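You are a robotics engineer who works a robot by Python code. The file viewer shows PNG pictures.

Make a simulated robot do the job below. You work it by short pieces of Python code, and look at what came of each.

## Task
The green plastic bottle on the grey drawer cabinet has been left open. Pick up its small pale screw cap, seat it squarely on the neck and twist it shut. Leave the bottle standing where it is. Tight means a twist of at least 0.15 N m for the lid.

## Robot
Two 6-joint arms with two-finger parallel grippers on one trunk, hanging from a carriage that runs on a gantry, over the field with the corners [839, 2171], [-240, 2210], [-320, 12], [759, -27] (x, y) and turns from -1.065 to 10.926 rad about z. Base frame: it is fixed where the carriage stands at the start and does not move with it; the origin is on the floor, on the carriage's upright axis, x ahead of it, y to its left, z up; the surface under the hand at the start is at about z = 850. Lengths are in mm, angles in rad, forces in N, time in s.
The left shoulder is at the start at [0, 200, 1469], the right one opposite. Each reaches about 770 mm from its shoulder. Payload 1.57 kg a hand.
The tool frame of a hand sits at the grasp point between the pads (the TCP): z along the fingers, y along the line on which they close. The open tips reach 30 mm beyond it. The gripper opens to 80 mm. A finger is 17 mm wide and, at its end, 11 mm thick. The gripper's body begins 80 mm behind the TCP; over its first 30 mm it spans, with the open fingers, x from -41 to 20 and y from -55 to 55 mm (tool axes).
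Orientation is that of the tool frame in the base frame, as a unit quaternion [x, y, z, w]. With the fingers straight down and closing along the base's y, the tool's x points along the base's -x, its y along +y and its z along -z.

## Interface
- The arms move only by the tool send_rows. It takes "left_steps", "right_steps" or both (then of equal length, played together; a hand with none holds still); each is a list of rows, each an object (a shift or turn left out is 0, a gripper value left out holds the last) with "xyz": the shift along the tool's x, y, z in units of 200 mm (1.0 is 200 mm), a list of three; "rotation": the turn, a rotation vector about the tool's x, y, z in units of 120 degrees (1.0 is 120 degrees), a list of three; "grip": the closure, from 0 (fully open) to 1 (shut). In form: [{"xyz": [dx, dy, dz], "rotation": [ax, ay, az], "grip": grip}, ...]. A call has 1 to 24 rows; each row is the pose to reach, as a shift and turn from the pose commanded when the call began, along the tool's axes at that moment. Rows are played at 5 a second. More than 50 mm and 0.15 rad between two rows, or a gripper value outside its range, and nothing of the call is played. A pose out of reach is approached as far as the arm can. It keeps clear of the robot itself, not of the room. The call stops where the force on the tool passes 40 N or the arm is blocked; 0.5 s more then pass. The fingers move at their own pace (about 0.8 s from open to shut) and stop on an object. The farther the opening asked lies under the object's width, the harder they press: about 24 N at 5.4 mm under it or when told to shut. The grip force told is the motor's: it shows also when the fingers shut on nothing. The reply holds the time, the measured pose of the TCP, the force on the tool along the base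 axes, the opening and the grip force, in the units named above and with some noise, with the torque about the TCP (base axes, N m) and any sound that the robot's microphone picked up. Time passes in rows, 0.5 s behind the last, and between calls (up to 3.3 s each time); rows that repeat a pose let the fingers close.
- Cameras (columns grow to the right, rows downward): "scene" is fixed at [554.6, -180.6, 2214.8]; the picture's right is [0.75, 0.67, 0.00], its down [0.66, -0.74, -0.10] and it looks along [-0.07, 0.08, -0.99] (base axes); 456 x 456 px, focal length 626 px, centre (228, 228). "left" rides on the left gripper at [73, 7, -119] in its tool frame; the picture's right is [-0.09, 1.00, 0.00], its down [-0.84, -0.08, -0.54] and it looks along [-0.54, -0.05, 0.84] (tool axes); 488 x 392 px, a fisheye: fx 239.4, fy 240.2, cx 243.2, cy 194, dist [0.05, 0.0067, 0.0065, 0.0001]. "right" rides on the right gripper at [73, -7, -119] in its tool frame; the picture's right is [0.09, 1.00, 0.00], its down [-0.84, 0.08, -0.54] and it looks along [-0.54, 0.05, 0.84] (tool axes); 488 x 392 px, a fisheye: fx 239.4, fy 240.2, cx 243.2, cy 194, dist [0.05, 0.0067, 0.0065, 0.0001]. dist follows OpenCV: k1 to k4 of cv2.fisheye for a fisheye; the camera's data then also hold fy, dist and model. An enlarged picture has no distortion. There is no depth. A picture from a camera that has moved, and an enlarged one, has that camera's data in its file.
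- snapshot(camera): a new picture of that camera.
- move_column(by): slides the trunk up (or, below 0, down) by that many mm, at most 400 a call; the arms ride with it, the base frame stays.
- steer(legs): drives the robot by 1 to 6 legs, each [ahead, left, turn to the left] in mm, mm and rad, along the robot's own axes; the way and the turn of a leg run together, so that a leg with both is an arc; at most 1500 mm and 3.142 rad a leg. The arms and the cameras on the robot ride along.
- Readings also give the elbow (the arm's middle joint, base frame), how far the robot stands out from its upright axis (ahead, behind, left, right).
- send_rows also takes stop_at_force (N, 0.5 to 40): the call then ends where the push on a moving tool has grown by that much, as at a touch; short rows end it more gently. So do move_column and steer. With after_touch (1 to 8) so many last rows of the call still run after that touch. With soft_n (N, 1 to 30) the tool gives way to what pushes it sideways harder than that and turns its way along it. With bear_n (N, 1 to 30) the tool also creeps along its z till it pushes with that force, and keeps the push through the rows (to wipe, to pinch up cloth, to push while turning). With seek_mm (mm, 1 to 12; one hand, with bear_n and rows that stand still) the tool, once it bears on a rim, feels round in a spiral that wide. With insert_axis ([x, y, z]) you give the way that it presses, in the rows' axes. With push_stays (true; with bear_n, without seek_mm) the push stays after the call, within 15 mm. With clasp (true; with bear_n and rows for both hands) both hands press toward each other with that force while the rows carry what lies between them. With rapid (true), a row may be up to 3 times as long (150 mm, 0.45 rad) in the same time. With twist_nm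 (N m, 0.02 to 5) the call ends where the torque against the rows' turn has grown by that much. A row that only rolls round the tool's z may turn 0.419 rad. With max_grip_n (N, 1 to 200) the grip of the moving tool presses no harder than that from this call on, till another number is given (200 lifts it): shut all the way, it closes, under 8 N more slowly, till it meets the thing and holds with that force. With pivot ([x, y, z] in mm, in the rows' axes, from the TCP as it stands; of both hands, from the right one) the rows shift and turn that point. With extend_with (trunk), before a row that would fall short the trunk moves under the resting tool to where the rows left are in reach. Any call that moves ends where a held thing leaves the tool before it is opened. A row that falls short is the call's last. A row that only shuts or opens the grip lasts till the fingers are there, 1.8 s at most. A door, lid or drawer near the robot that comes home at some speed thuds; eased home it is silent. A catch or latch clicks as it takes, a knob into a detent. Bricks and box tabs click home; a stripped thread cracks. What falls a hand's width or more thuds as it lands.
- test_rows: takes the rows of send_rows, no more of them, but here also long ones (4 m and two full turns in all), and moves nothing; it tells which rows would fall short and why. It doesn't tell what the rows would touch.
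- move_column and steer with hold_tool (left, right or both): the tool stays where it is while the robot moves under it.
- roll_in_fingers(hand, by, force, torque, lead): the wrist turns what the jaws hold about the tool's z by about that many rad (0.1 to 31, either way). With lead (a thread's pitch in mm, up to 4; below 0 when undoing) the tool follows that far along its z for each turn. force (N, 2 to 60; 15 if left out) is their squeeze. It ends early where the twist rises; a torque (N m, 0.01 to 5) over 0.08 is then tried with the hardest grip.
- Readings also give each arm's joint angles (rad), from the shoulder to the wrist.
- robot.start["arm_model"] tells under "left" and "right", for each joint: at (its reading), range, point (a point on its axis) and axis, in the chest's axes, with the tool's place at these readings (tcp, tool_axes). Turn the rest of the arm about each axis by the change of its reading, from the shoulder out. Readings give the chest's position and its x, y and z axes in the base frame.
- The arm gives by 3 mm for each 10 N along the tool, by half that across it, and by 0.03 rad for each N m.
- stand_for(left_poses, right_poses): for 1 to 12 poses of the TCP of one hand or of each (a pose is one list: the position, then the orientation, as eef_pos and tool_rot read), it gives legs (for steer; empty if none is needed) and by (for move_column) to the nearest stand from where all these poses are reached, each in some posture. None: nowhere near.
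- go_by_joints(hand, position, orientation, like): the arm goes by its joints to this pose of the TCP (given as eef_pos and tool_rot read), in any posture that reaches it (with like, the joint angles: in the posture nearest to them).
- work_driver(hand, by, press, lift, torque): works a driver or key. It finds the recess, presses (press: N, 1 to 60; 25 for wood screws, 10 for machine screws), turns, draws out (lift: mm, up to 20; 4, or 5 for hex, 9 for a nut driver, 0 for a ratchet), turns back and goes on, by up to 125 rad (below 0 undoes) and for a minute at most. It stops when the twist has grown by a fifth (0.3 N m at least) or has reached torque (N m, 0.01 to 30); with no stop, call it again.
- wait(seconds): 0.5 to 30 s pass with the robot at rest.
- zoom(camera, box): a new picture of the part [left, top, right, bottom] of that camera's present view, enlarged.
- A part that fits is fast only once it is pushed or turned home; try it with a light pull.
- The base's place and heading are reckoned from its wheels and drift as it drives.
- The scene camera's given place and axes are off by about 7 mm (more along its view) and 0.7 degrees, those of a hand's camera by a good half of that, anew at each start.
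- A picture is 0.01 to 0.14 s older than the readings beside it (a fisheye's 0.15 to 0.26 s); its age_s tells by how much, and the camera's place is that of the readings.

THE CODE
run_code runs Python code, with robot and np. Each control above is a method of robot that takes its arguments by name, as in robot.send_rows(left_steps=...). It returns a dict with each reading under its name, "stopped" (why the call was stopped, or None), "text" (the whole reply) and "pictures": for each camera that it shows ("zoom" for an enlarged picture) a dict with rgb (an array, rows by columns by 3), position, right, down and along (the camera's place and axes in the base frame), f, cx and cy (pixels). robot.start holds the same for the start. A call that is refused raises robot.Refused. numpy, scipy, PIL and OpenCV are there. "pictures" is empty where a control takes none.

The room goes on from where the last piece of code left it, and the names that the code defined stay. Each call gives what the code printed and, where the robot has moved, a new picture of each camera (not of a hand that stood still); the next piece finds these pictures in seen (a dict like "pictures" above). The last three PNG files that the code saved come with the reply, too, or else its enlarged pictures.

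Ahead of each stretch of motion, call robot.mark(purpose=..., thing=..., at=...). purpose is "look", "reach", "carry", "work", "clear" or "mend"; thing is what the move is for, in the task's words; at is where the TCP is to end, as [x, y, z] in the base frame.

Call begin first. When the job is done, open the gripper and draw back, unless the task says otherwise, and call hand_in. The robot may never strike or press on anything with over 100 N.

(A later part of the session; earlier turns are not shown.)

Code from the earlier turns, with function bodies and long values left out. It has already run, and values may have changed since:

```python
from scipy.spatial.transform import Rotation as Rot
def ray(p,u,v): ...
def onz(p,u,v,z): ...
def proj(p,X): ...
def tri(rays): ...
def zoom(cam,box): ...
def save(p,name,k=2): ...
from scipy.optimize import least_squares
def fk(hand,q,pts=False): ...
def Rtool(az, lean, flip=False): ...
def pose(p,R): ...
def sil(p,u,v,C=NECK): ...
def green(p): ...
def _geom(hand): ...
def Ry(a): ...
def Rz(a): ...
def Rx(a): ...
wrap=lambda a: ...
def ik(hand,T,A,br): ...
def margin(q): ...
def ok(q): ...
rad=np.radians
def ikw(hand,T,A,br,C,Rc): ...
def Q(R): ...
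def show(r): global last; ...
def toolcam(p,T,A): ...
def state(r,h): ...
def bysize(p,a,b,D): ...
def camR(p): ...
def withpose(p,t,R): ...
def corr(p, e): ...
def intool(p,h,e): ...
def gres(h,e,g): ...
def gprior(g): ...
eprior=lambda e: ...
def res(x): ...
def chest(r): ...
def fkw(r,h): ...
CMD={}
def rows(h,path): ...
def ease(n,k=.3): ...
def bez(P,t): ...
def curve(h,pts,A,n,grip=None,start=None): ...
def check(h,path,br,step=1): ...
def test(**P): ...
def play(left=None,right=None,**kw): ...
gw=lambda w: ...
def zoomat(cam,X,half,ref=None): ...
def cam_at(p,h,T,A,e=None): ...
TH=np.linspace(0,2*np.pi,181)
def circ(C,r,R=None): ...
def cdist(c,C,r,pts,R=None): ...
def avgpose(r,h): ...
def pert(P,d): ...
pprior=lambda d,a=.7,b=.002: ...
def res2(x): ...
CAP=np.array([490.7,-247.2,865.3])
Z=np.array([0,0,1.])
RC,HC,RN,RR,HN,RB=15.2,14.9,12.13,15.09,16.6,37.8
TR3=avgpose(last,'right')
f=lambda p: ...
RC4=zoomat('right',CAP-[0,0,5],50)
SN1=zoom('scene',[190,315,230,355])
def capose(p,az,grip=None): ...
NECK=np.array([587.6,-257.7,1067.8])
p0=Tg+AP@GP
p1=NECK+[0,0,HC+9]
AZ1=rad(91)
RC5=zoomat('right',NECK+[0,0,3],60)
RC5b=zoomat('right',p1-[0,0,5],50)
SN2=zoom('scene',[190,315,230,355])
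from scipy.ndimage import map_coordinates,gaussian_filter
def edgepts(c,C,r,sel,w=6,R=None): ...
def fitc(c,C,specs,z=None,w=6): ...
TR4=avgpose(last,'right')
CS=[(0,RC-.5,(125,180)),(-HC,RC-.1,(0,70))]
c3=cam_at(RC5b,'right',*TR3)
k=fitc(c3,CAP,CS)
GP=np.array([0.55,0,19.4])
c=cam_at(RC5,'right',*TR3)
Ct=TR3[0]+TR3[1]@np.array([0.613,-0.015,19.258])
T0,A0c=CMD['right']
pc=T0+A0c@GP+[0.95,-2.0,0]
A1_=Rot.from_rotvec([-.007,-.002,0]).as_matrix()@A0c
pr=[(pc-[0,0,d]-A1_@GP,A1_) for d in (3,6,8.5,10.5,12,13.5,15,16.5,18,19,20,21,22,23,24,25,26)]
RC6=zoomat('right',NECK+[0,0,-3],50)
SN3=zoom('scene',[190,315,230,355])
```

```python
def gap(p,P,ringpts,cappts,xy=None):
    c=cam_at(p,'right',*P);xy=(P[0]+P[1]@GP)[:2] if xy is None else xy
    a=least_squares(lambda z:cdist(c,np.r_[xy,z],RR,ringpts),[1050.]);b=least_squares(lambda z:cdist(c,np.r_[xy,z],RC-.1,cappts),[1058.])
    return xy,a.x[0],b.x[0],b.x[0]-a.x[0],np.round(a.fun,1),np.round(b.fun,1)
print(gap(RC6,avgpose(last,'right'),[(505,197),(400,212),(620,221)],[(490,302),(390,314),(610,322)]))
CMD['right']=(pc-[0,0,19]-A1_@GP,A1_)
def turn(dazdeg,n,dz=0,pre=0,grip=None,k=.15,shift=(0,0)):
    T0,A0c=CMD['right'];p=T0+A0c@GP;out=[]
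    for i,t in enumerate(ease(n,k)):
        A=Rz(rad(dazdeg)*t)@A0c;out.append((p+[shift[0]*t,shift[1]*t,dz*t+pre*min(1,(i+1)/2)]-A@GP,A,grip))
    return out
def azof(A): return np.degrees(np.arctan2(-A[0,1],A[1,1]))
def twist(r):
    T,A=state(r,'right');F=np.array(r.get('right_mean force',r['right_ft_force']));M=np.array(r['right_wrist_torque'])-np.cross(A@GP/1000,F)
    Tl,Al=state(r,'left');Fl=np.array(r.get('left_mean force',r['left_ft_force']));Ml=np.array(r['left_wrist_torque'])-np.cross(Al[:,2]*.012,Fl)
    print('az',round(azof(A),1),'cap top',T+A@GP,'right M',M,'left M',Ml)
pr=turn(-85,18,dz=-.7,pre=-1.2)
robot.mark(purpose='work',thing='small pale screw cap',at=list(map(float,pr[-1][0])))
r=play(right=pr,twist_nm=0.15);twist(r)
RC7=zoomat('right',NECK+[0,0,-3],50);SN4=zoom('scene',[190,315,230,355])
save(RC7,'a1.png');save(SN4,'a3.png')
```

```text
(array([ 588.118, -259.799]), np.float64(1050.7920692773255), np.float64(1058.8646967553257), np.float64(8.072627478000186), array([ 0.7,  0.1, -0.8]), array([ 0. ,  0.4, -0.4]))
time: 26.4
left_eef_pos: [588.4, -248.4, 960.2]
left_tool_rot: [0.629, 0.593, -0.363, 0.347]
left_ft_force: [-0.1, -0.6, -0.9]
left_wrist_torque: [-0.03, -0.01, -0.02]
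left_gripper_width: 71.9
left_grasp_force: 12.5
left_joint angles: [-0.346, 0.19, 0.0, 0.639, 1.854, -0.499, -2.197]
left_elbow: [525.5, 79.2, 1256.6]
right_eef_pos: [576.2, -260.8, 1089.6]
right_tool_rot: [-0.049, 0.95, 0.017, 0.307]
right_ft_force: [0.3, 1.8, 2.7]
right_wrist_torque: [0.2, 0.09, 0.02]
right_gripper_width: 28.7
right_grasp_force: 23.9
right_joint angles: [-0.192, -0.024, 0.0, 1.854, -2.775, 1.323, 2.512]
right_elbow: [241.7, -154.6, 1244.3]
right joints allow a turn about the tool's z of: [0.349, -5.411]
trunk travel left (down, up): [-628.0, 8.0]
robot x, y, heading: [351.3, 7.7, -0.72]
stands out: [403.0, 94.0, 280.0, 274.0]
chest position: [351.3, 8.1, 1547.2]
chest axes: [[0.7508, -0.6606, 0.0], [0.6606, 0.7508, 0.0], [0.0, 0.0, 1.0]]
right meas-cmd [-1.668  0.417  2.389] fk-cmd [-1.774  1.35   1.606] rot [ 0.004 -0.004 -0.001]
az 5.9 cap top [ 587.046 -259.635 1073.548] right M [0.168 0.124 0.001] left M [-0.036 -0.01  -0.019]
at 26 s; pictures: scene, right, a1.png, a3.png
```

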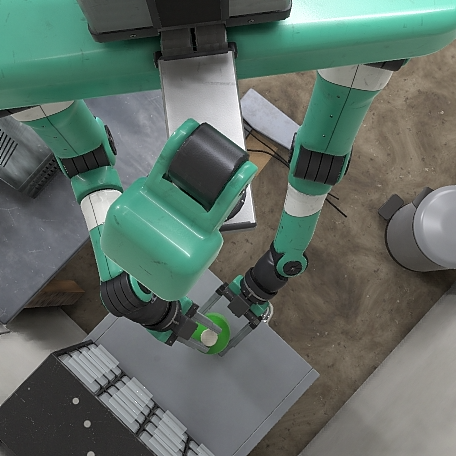

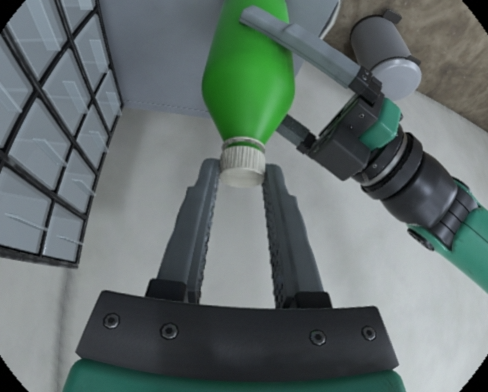

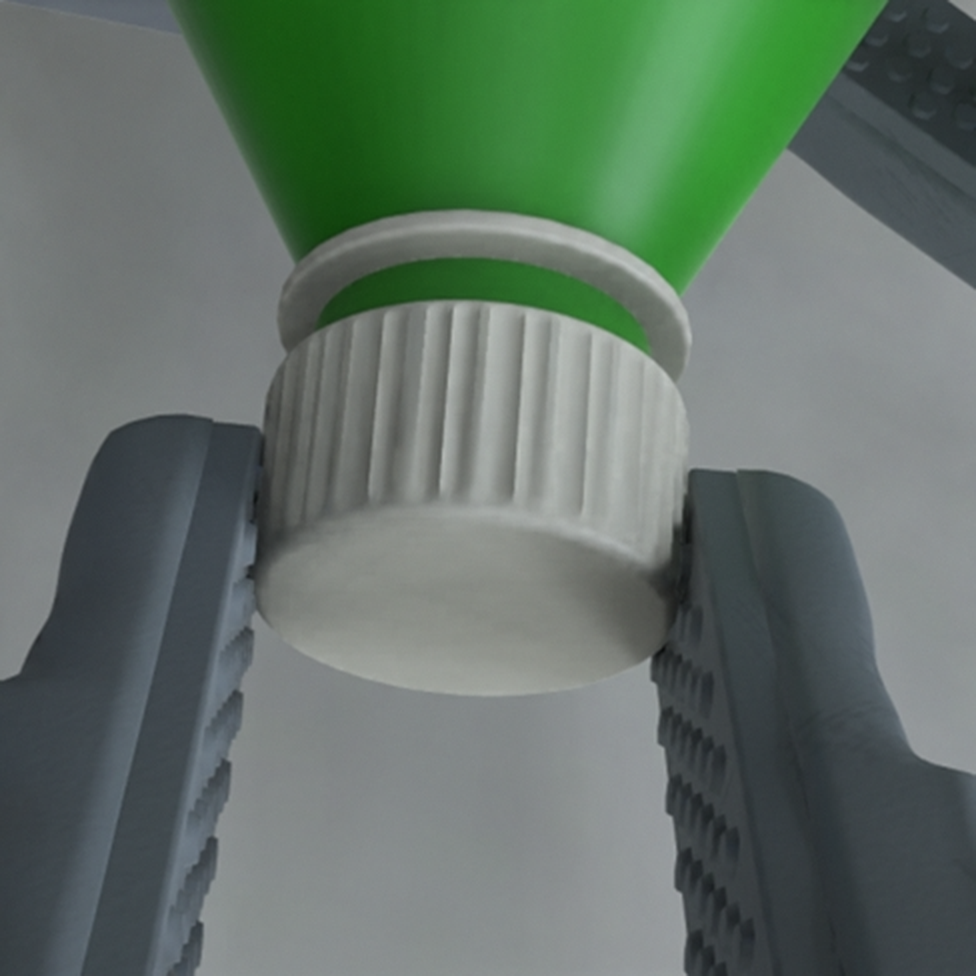

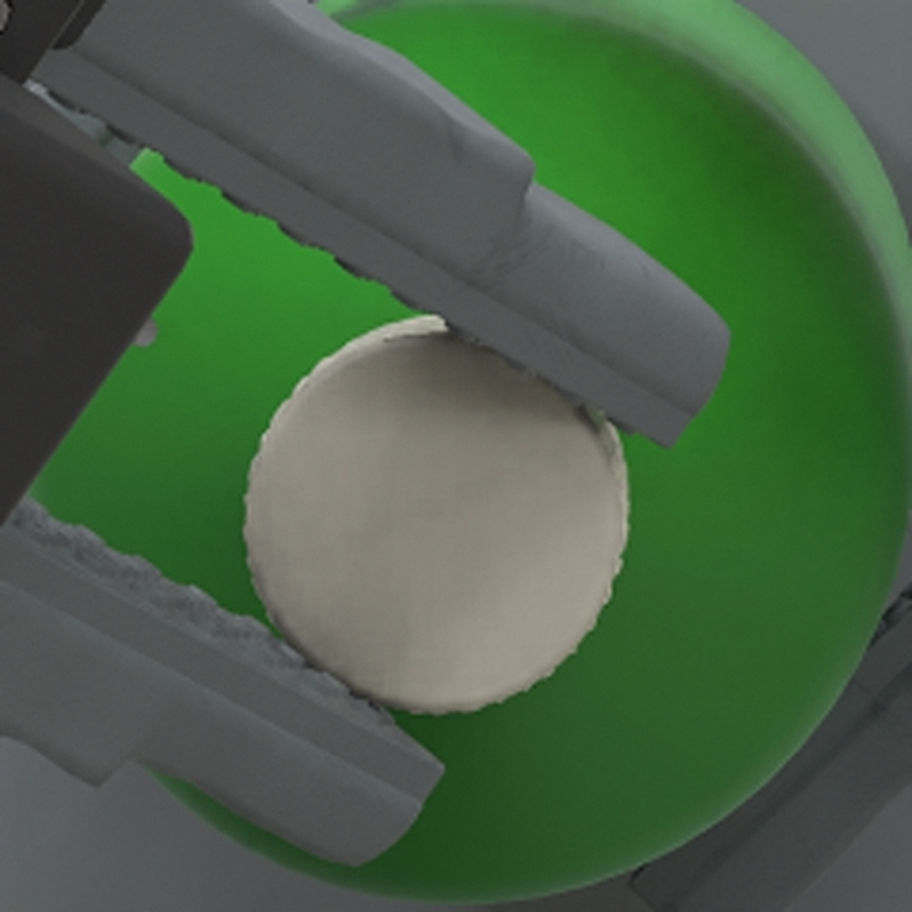

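```python
print(gap(RC7,avgpose(last,'right'),[(475,209),(370,223),(590,232)],[(460,300),(360,312),(580,321)]))
def hold(grip): return [(CMD['right'][0],CMD['right'][1],grip)]
def back(daz,dz,shift=(0,0),n=13):
    pr=hold(gw(43))+turn(daz,n,dz=dz,shift=shift,grip=gw(43),k=.18)
    robot.mark(purpose='work',thing='small pale screw cap',at=list(map(float,pr[-1][0])))
    r=play(right=pr);twist(r);return r
r=back(86,.5,(.3,.6))
RC8=zoomat('right',NECK+[0,0,-3],50);SN5=zoom('scene',[190,315,230,355])
save(RC8,'a1.png');save(SN5,'a3.png')
```

```text
(array([ 586.978, -259.162]), np.float64(1050.7551404038988), np.float64(1057.7653075662788), np.float64(7.0101671623799575), array([ 0.4, -0. , -0.5]), array([ 0.2,  0.5, -0.8]))
time: 30.4
left_eef_pos: [588.4, -248.5, 960.3]
left_tool_rot: [0.629, 0.593, -0.364, 0.347]
left_ft_force: [-0.7, 0.5, 0.2]
left_wrist_torque: [-0.01, 0.02, -0.02]
left_gripper_width: 71.9
left_grasp_force: 12.0
left_joint angles: [-0.346, 0.188, 0.0, 0.641, 1.85, -0.499, -2.192]
left_elbow: [525.5, 79.2, 1256.6]
right_eef_pos: [588.4, -269.6, 1087.7]
right_tool_rot: [0.686, -0.66, -0.222, -0.211]
right_ft_force: [0.4, 0.6, -0.3]
right_wrist_torque: [0.04, 0.02, 0.0]
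right_gripper_width: 42.7
right_grasp_force: 0.1
right_joint angles: [-0.115, 0.75, 0.0, 0.627, -2.648, 1.759, 0.927]
right_elbow: [413.0, -271.7, 1350.9]
right joints allow a turn about the tool's z of: [2.094, -3.84]
trunk travel left (down, up): [-628.0, 8.0]
robot x, y, heading: [351.3, 7.7, -0.72]
stands out: [498.0, 94.0, 280.0, 270.0]
chest position: [351.3, 8.1, 1547.2]
chest axes: [[0.7507, -0.6606, -0.0001], [0.6606, 0.7507, 0.0], [0.0001, 0.0, 1.0]]
right meas-cmd [-0.906  0.753 -0.011] fk-cmd [-1.03   0.086 -0.327] rot [0.001 0.005 0.005]
az 92.3 cap top [ 587.911 -258.745 1071.619] right M [0.034 0.027 0.005] left M [-0.011  0.016 -0.012]
at 30 s; pictures: scene, right, a1.png, a3.png
```

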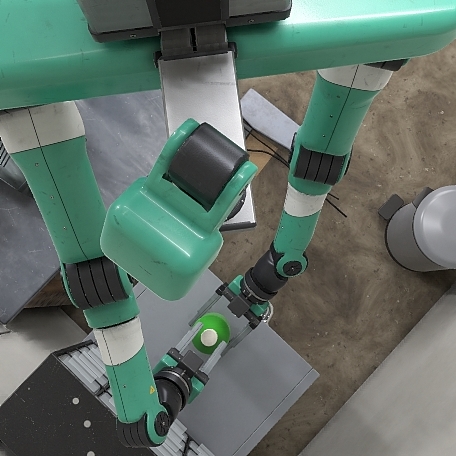

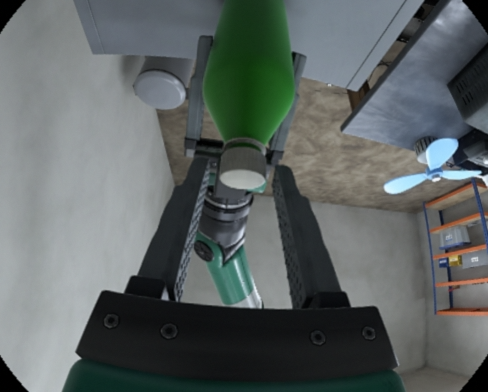

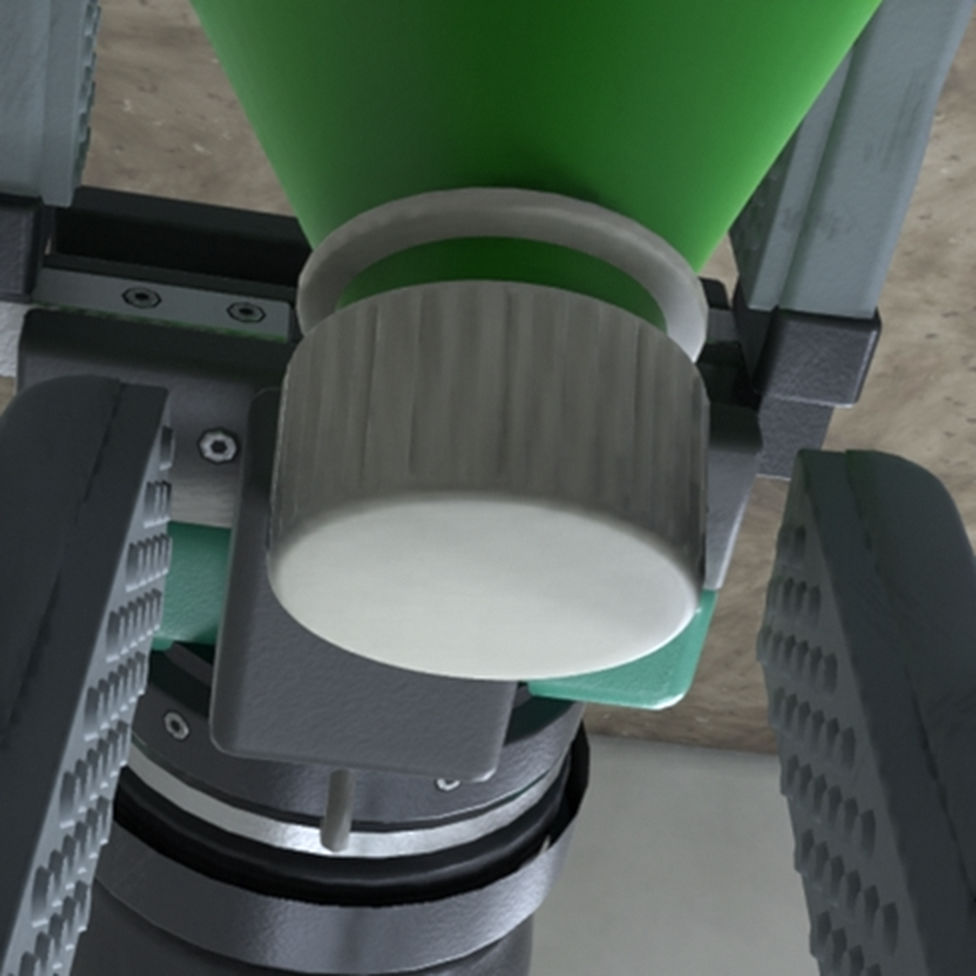

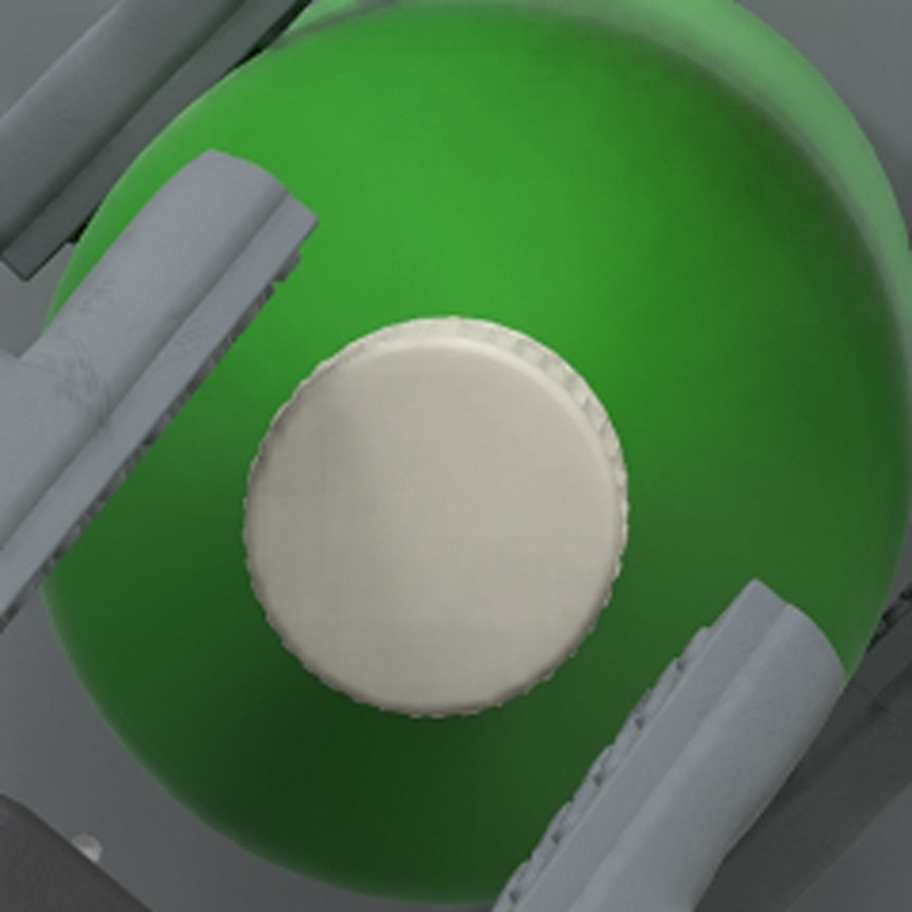

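```python
GP0=GP.copy()
GP=GP0+CMD['right'][1].T@np.array([0,-.8,1.0])
pr=hold(1)+turn(-86,17,dz=-1.0,pre=-.5,grip=1,shift=(.7,.7))
robot.mark(purpose='work',thing='small pale screw cap',at=list(map(float,pr[-1][0])))
r=play(right=pr,twist_nm=0.15);twist(r)
BOX=[193,110,293,210]
RC9=zoom('right',BOX);SN6=zoom('scene',[190,315,230,355])
save(RC9,'a1.png');save(SN6,'a3.png')
```

```text
time: 34.8
left_eef_pos: [589.0, -248.4, 960.3]
left_tool_rot: [0.628, 0.594, -0.366, 0.345]
left_ft_force: [2.6, 0.0, 0.3]
left_wrist_torque: [-0.05, 0.21, -0.01]
left_gripper_width: 72.0
left_grasp_force: 11.9
left_joint angles: [-0.34, 0.192, 0.0, 0.634, 1.854, -0.504, -2.194]
left_elbow: [528.3, 77.0, 1256.2]
right_eef_pos: [578.9, -260.8, 1088.3]
right_tool_rot: [-0.05, 0.951, 0.017, 0.304]
right_ft_force: [-2.9, 0.7, 0.6]
right_wrist_torque: [0.15, 0.17, 0.07]
right_gripper_width: 28.5
right_grasp_force: 23.6
right_joint angles: [-0.197, -0.014, 0.0, 1.84, -2.779, 1.323, 2.512]
right_elbow: [244.3, -158.8, 1245.9]
right joints allow a turn about the tool's z of: [0.349, -5.411]
trunk travel left (down, up): [-628.0, 8.0]
robot x, y, heading: [351.3, 7.7, -0.72]
stands out: [404.0, 94.0, 280.0, 274.0]
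chest position: [351.3, 8.1, 1547.2]
chest axes: [[0.7508, -0.6606, 0.0], [0.6606, 0.7508, 0.0], [0.0, 0.0, 1.0]]
right meas-cmd [-0.766 -0.139  2.089] fk-cmd [-1.238  0.625  1.218] rot [0.004 0.003 0.001]
az 6.1 cap top [ 588.848 -259.689 1073.181] right M [0.139 0.132 0.06 ] left M [-0.047  0.225 -0.037]
at 35 s; pictures: scene, right, a1.png, a3.png
```

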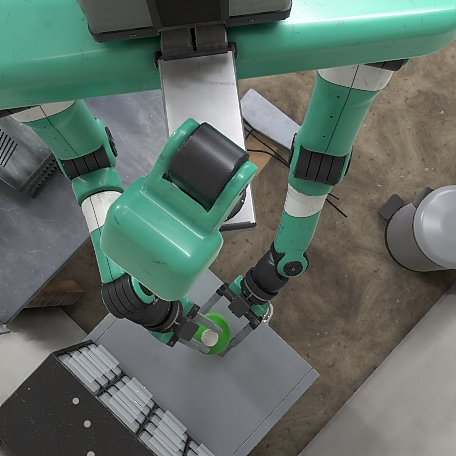

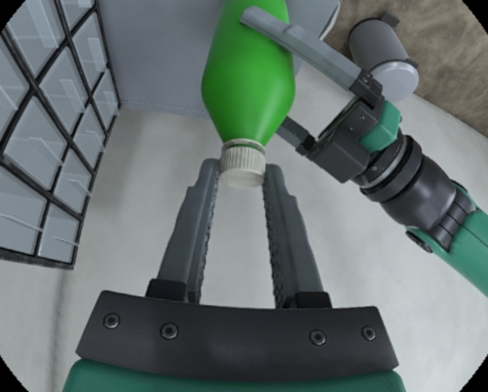

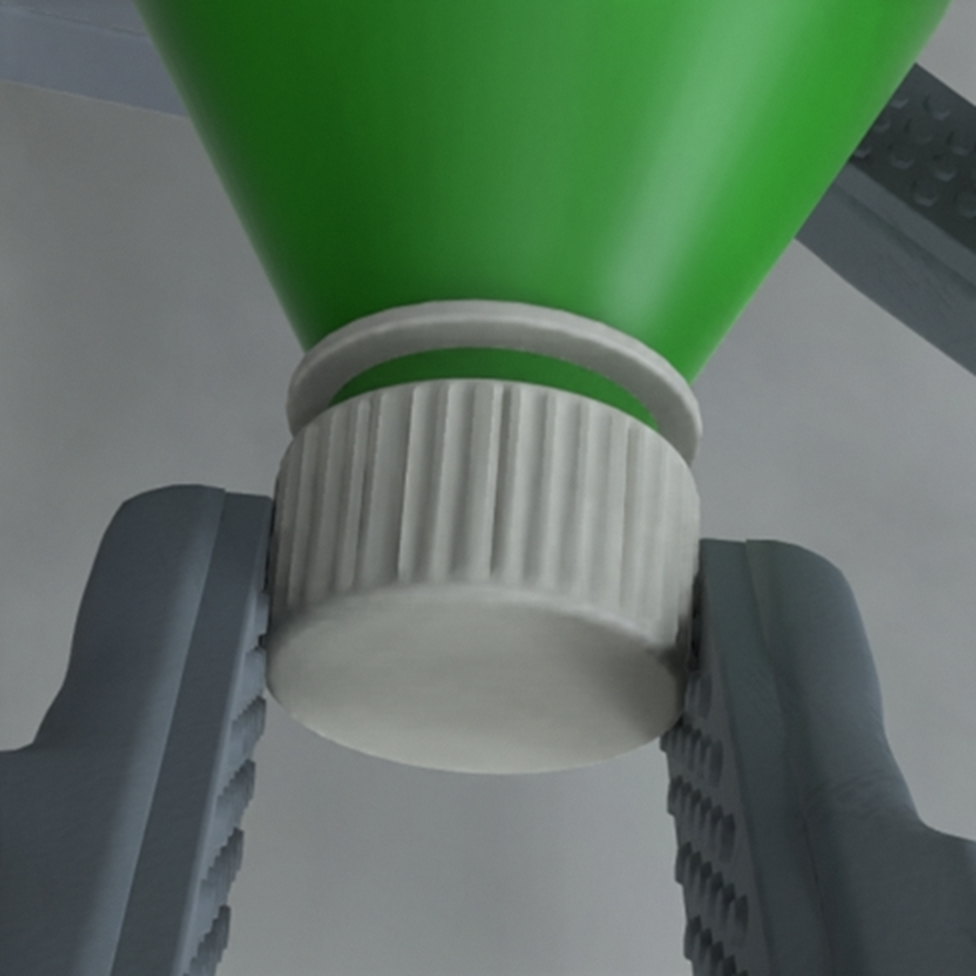

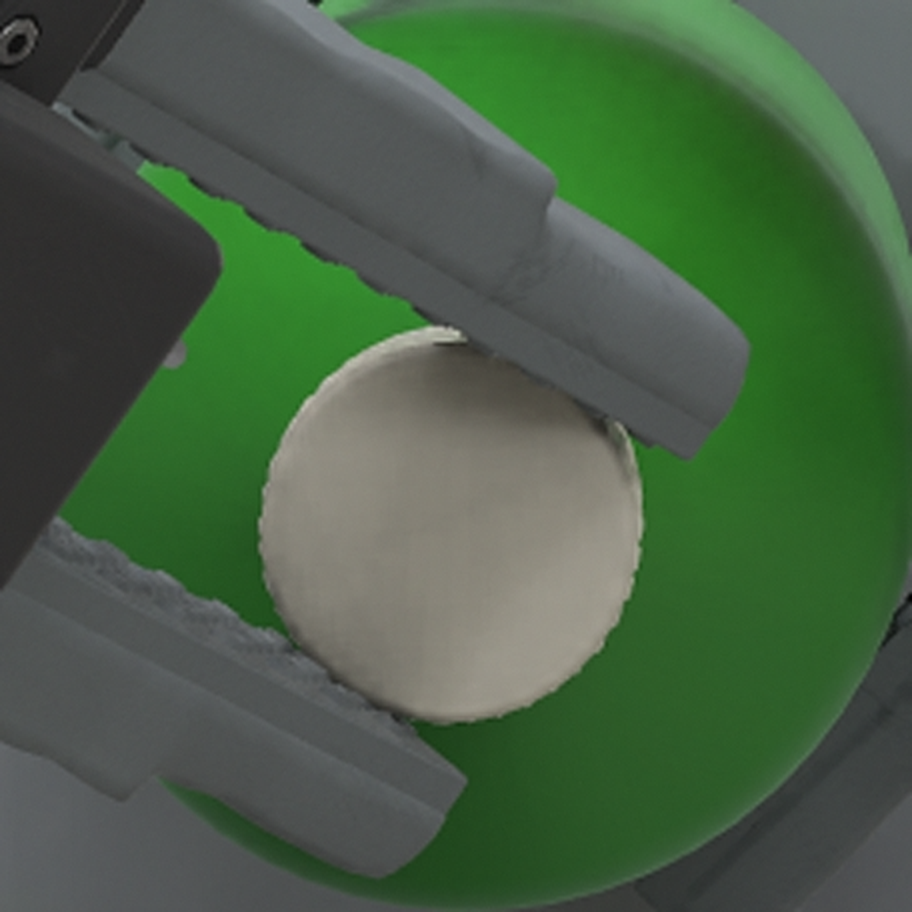

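```python
def stroke(daz=-86,n=17,dz=-.9,pre=-.5,shift=(0,.5),tw=.15):
    pr=hold(1)+turn(daz,n,dz=dz,pre=pre,grip=1,shift=shift)
    robot.mark(purpose='work',thing='small pale screw cap',at=list(map(float,pr[-1][0])))
    global lastpath;lastpath=pr
    r=play(right=pr,twist_nm=tw);twist(r);return r
r=back(86,.7,(-.8,-.5))
if not r['stopped']: r=stroke(n=19)
RC10=zoom('right',BOX);SN7=zoom('scene',[190,315,230,355])
save(RC10,'a1.png');save(SN7,'a3.png')
```

```text
time: 38.3
left_eef_pos: [588.6, -248.5, 960.3]
left_tool_rot: [0.629, 0.594, -0.363, 0.347]
left_ft_force: [-0.5, 0.1, -1.4]
left_wrist_torque: [-0.03, 0.01, 0.01]
left_gripper_width: 72.0
left_grasp_force: 11.8
left_joint angles: [-0.346, 0.188, 0.0, 0.641, 1.85, -0.497, -2.192]
left_elbow: [525.8, 77.4, 1257.5]
right_eef_pos: [590.7, -270.3, 1088.1]
right_tool_rot: [0.687, -0.659, -0.218, -0.214]
right_ft_force: [-0.1, -0.8, 0.3]
right_wrist_torque: [0.01, -0.02, 0.0]
right_gripper_width: 42.8
right_grasp_force: 0.1
right_joint angles: [-0.115, 0.752, 0.0, 0.62, -2.644, 1.751, 0.918]
right_elbow: [408.9, -273.9, 1351.2]
right joints allow a turn about the tool's z of: [2.094, -3.84]
trunk travel left (down, up): [-628.0, 8.0]
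robot x, y, heading: [351.3, 7.7, -0.72]
stands out: [498.0, 94.0, 280.0, 270.0]
chest position: [351.3, 8.1, 1547.2]
chest axes: [[0.7508, -0.6606, 0.0001], [0.6606, 0.7508, 0.0], [-0.0001, 0.0, 1.0]]
right meas-cmd [ 1.494 -0.147  1.189] fk-cmd [0.431 0.164 0.063] rot [-0.    -0.005  0.005]
az 92.3 cap top [ 590.379 -260.264 1073.002] right M [ 0.019 -0.022 -0.001] left M [-0.045  0.008  0.015]
time: 43.3
left_eef_pos: [589.9, -247.8, 962.7]
left_tool_rot: [0.629, 0.593, -0.365, 0.346]
left_ft_force: [0.6, -1.2, 0.2]
left_wrist_torque: [-0.03, -0.01, 0.09]
left_gripper_width: 72.0
left_grasp_force: 11.9
left_joint angles: [-0.342, 0.192, 0.0, 0.634, 1.852, -0.504, -2.196]
left_elbow: [526.4, 80.3, 1253.8]
right_eef_pos: [578.0, -261.5, 1087.7]
right_tool_rot: [-0.064, 0.951, 0.022, 0.301]
right_ft_force: [-0.5, 1.2, 0.0]
right_wrist_torque: [0.07, 0.07, -0.09]
right_gripper_width: 28.6
right_grasp_force: 23.8
right_joint angles: [-0.185, -0.007, 0.0, 1.829, -2.763, 1.335, 2.475]
right_elbow: [243.6, -158.9, 1247.8]
right joints allow a turn about the tool's z of: [0.524, -5.411]
trunk travel left (down, up): [-628.0, 8.0]
robot x, y, heading: [351.3, 7.7, -0.72]
stands out: [404.0, 94.0, 280.0, 273.0]
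chest position: [351.3, 8.1, 1547.2]
chest axes: [[0.7508, -0.6606, 0.0], [0.6606, 0.7508, 0.0], [0.0, 0.0, 1.0]]
stopped in row 20 (right hand): the torque grew by the amount asked; the commanded pose is now the measured one
right meas-cmd [-0.866 -0.839  2.189] fk-cmd [-1.139 -0.053  0.759] rot [0.004 0.009 0.031]
az 7.8 cap top [ 587.823 -260.084 1072.526] right M [ 0.052  0.062 -0.102] left M [-0.021 -0.007  0.083]
at 43 s; pictures: scene, a1.png, a3.png
```

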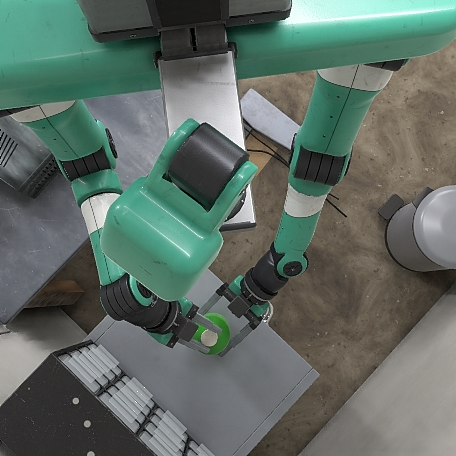

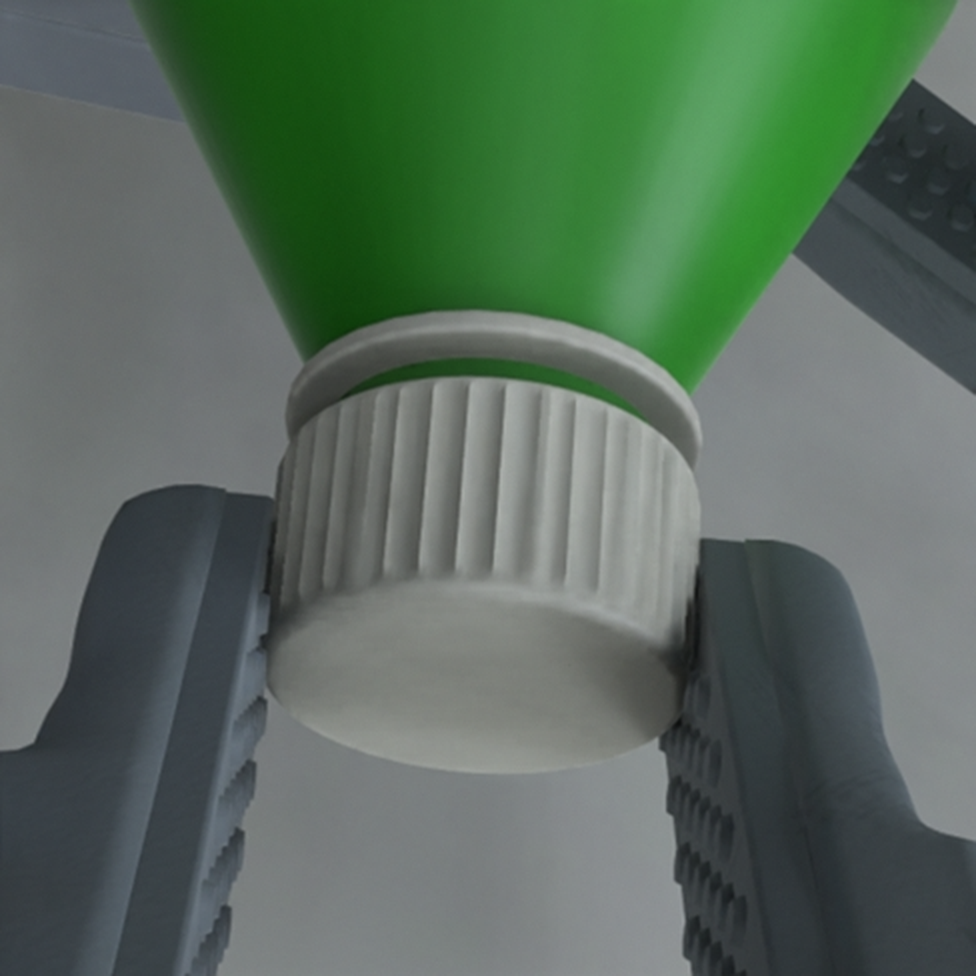

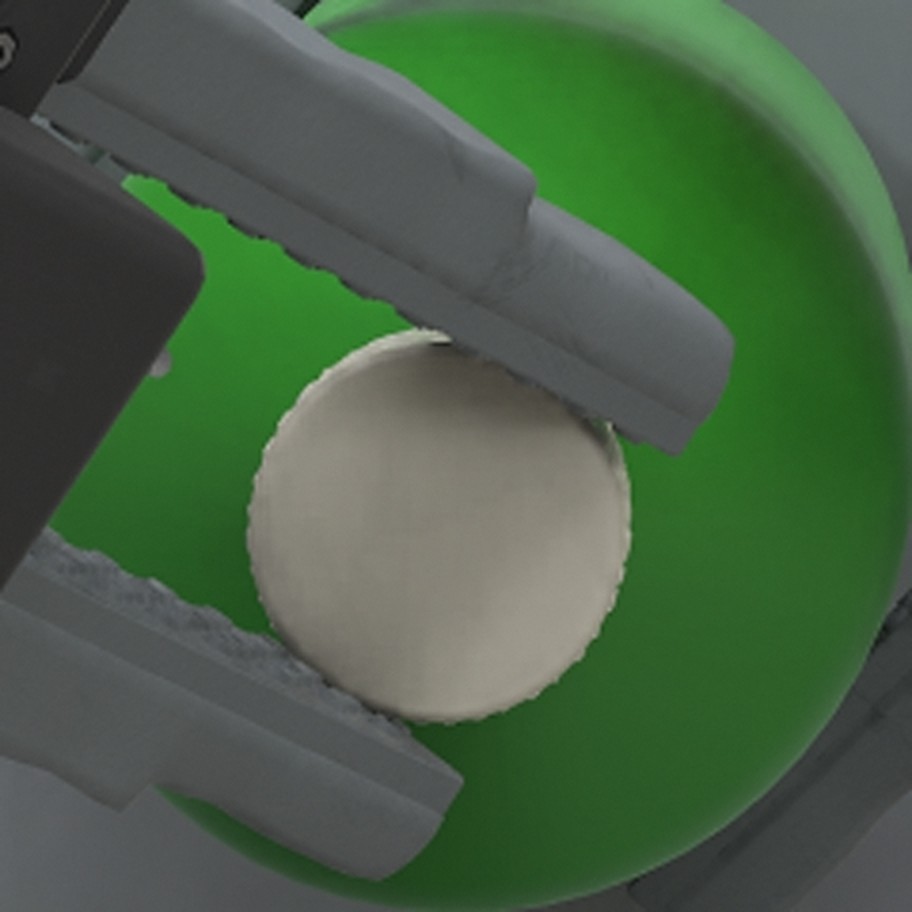

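```python
A_=Rz(rad(2.2))@lastpath[-1][1];p_=lastpath[-1][0]+lastpath[-1][1]@GP
CMD['right']=(p_-A_@GP,A_)
pr=turn(-6.5,5,dz=-.1,pre=-.3,grip=1,k=.1)
test(right=pr)
robot.mark(purpose='work',thing='small pale screw cap',at=list(map(float,pr[-1][0])))
r=play(right=pr,twist_nm=0.40);twist(r);lastpath=pr
for i in range(3):
    q=robot.snapshot(camera='right');print({k:v for k,v in q.items() if 'torque' in k or 'force' in k})
RC11=zoom('right',BOX);save(RC11,'a1.png')
```

```text
every row is in reach
time: 45.6
left_eef_pos: [589.6, -247.5, 962.9]
left_tool_rot: [0.632, 0.589, -0.368, 0.343]
left_ft_force: [0.9, -0.3, -0.5]
left_wrist_torque: [-0.01, 0.06, -0.21]
left_gripper_width: 72.0
left_grasp_force: 11.8
left_joint angles: [-0.335, 0.197, 0.0, 0.625, 1.841, -0.52, -2.196]
left_elbow: [525.7, 74.9, 1256.6]
right_eef_pos: [578.2, -259.9, 1086.9]
right_tool_rot: [-0.015, 0.954, 0.004, 0.301]
right_ft_force: [-0.3, -0.2, -0.2]
right_wrist_torque: [-0.03, 0.03, 0.26]
right_gripper_width: 28.6
right_grasp_force: 24.4
right_joint angles: [-0.232, -0.033, 0.0, 1.861, -2.838, 1.295, 2.615]
right_elbow: [238.0, -150.8, 1244.4]
right joints allow a turn about the tool's z of: [0.349, -5.585]
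trunk travel left (down, up): [-628.0, 8.0]
robot x, y, heading: [351.3, 7.7, -0.72]
stands out: [403.0, 94.0, 280.0, 275.0]
chest position: [351.3, 8.1, 1547.2]
chest axes: [[0.7508, -0.6606, -0.0001], [0.6606, 0.7508, 0.0], [0.0, -0.0001, 1.0]]
right meas-cmd [-0.616  0.009  1.789] fk-cmd [-1.438  0.87   1.449] rot [0.    0.01  0.001]
az 1.8 cap top [ 588.089 -259.588 1071.705] right M [-0.027  0.023  0.262] left M [-0.013  0.066 -0.22 ]
{}
{}
{}
at 46 s; pictures: scene, right, a1.png
```

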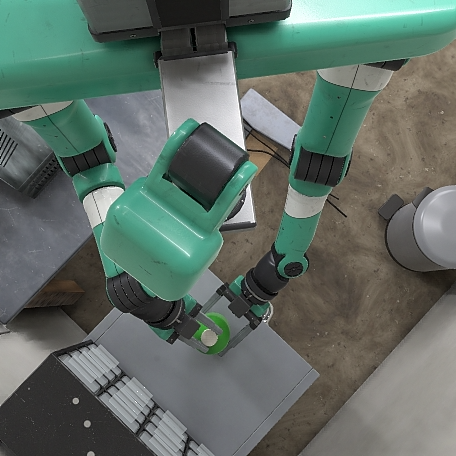

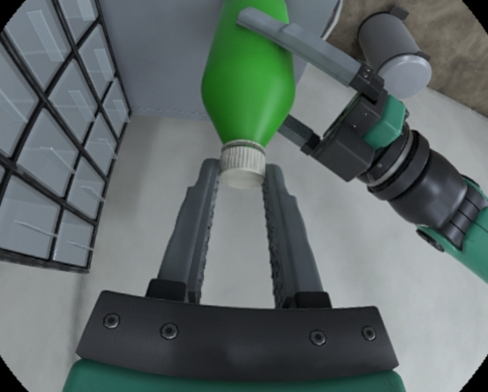

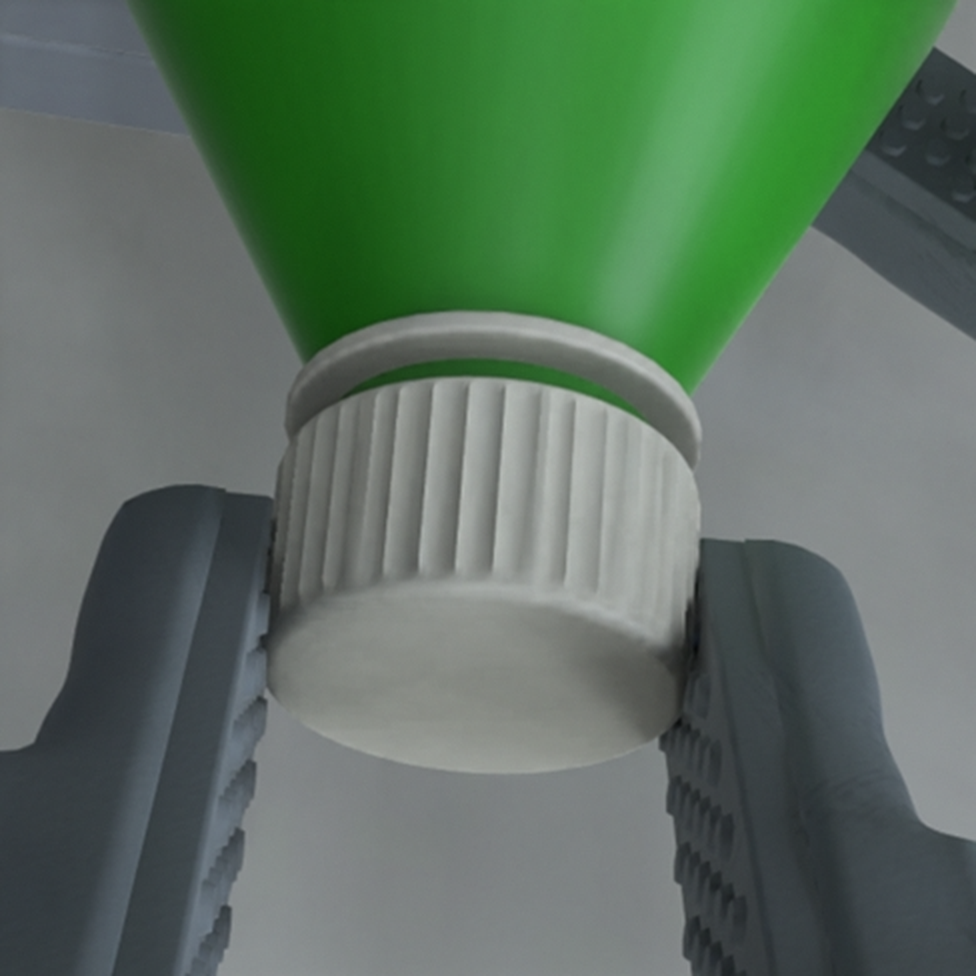

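```python
Tr_,Ar_=CMD['right'];Tl_,Al_=CMD['left']
pr=[(Tr_,Ar_,gw(55))]+curve('right',[Tr_-75*Ar_[:,2]+[-25,0,-8]],Rz(rad(5))@Ar_,9,0)
pl=[(Tl_,Al_,0)]+curve('left',[Tl_-125*Al_[:,2]],Al_,9,0)
check('right',pr,1,3);check('left',pl,-1,3);test(left=pl,right=pr)
assert min(margin(ikw('right',w[0],w[1],1,*chest(last))) for w in pr)>0.01 and min(margin(ikw('left',w[0],w[1],-1,*chest(last))) for w in pl)>0.02
robot.mark(purpose='clear',thing='small pale screw cap and green plastic bottle',at=list(map(float,pr[-1][0])))
r=play(left=pl,right=pr)
RF=zoomat('right',NECK+[0,0,-6],35);LF=zoomat('left',NECK+[0,0,-6],30);SF=zoom('scene',[190,315,230,355])
save(RF,'a1.png');save(LF,'a2.png');save(SF,'a3.png')
```

```text
right [ 578.8 -259.9 1085.1] [-0.232 -0.035  0.     1.852 -2.836  1.273  2.613]
right [ 560.8 -260.2 1099. ] [-0.186 -0.075  0.     1.953 -2.806  1.353  2.568]
right [ 528.2 -260.8 1124.2] [-0.088 -0.133  0.     2.121 -2.744  1.502  2.485]
right [ 510.2 -261.1 1138.1] [-0.025 -0.158  0.     2.206 -2.706  1.588  2.439]
right [ 510.2 -261.1 1138.1] [-0.025 -0.158  0.     2.206 -2.706  1.588  2.439]
left [ 587.7 -247.3  961. ] [-0.35   0.18   0.     0.66   1.829 -0.488 -2.16 ]
left [ 589.2 -219.   977.4] [-0.281  0.009  0.     0.992  1.489 -0.529 -1.819]
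left [ 591.9 -167.5 1007.1] [-0.111 -0.194  0.     1.357  1.232 -0.711 -1.603]
left [ 593.4 -139.2 1023.5] [ 0.016 -0.28   0.     1.506  1.169 -0.844 -1.58 ]
left [ 593.4 -139.2 1023.5] [ 0.016 -0.28   0.     1.506  1.169 -0.844 -1.58 ]
every row is in reach
time: 48.6
left_eef_pos: [595.2, -140.9, 1023.2]
left_tool_rot: [0.629, 0.592, -0.367, 0.346]
left_ft_force: [-0.4, -0.5, 0.1]
left_wrist_torque: [-0.02, 0.01, 0.03]
left_gripper_width: 79.9
left_grasp_force: 0.2
left_joint angles: [0.031, -0.267, 0.0, 1.484, 1.187, -0.859, -1.611]
left_elbow: [445.5, 188.9, 1244.6]
right_eef_pos: [510.6, -259.8, 1141.1]
right_tool_rot: [-0.052, 0.951, 0.017, 0.304]
right_ft_force: [-0.3, 0.0, -0.2]
right_wrist_torque: [-0.01, 0.01, 0.03]
right_gripper_width: 80.0
right_grasp_force: 0.1
right_joint angles: [-0.037, -0.155, 0.0, 2.211, -2.716, 1.593, 2.459]
right_elbow: [207.9, -133.6, 1243.9]
left joints allow a turn about the tool's z of: [1.396, -4.538]
right joints allow a turn about the tool's z of: [0.524, -5.411]
trunk travel left (down, up): [-628.0, 8.0]
robot x, y, heading: [351.3, 7.7, -0.72]
stands out: [351.0, 106.0, 265.0, 265.0]
chest position: [351.3, 8.1, 1547.2]
chest axes: [[0.7508, -0.6606, 0.0], [0.6606, 0.7508, 0.0], [0.0, 0.0, 1.0]]
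left meas-cmd [ 1.791 -1.683 -0.3  ] fk-cmd [ 2.726 -1.052 -0.889] rot [-0.01  -0.    -0.008]
right meas-cmd [0.424 1.29  3.004] fk-cmd [1.127 1.049 1.138] rot [ 0.002  0.003 -0.007]
at 49 s; pictures: scene, right, left, a1.png, a2.png, a3.png
```

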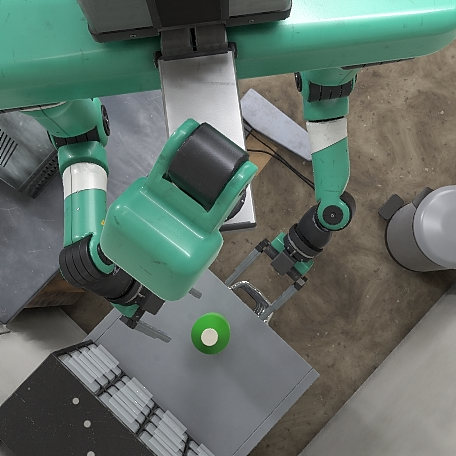

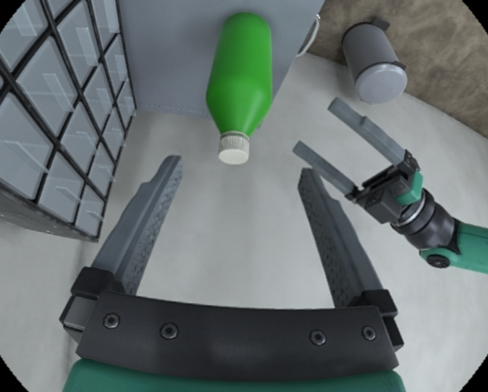

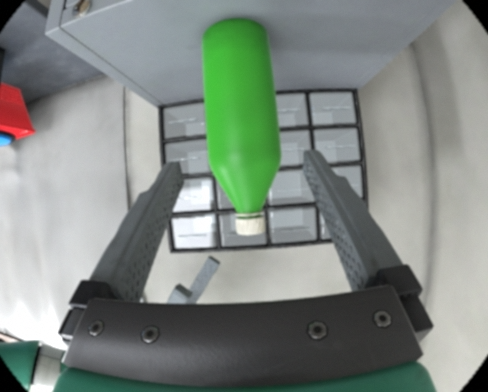

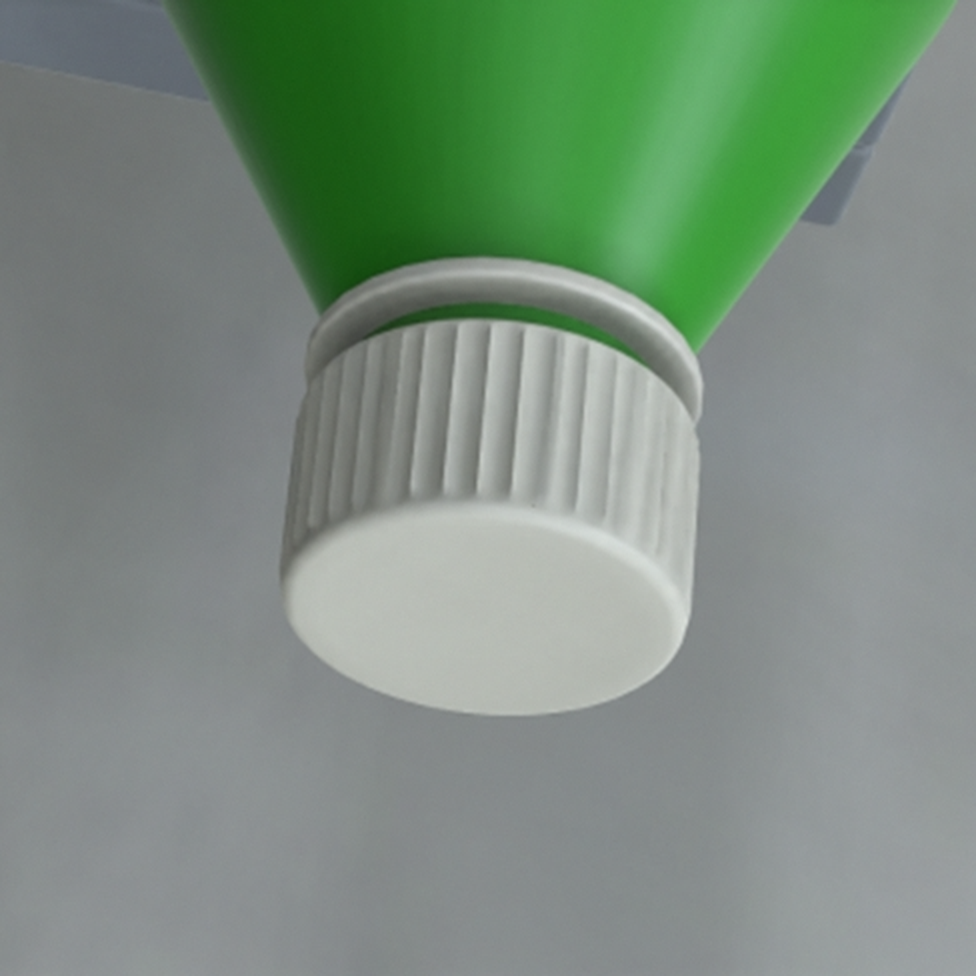

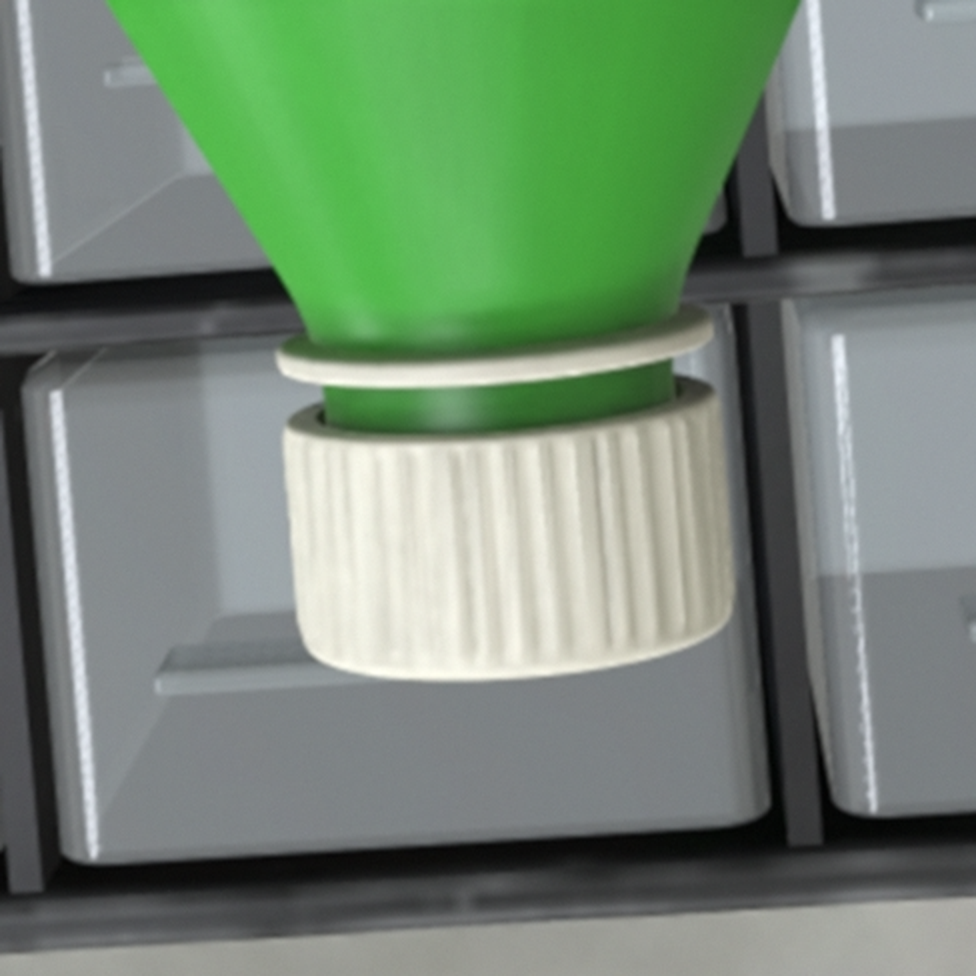

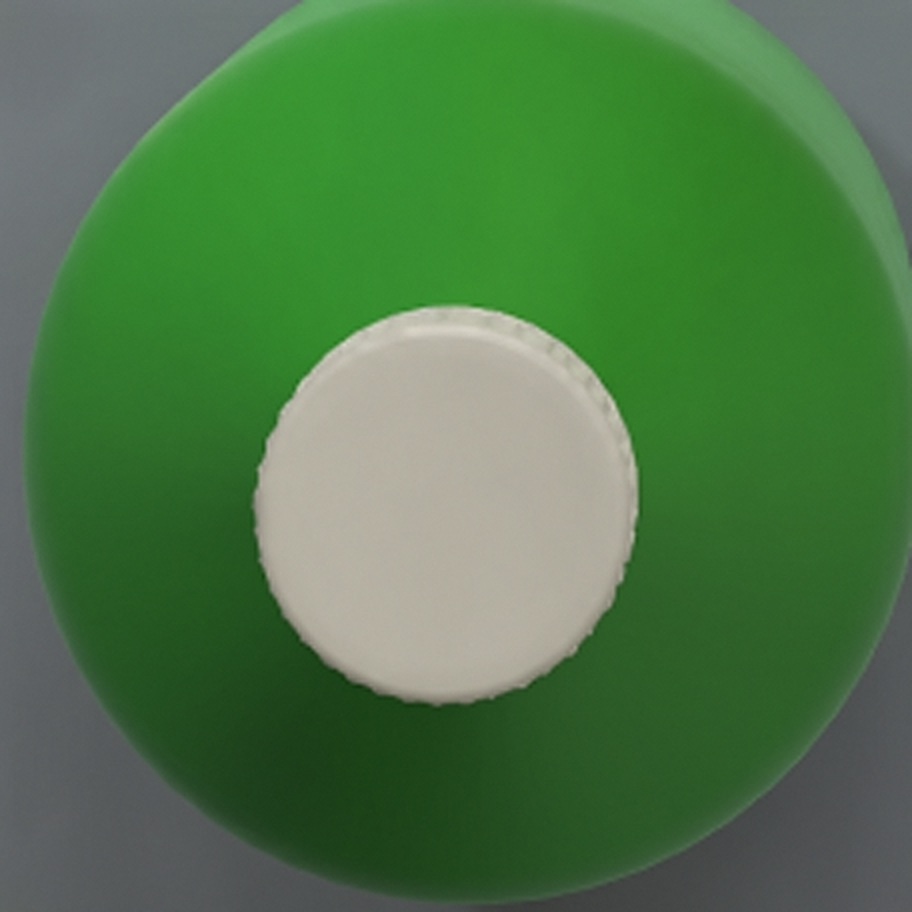

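Request:
hand_in()

```text
Handed in.
```

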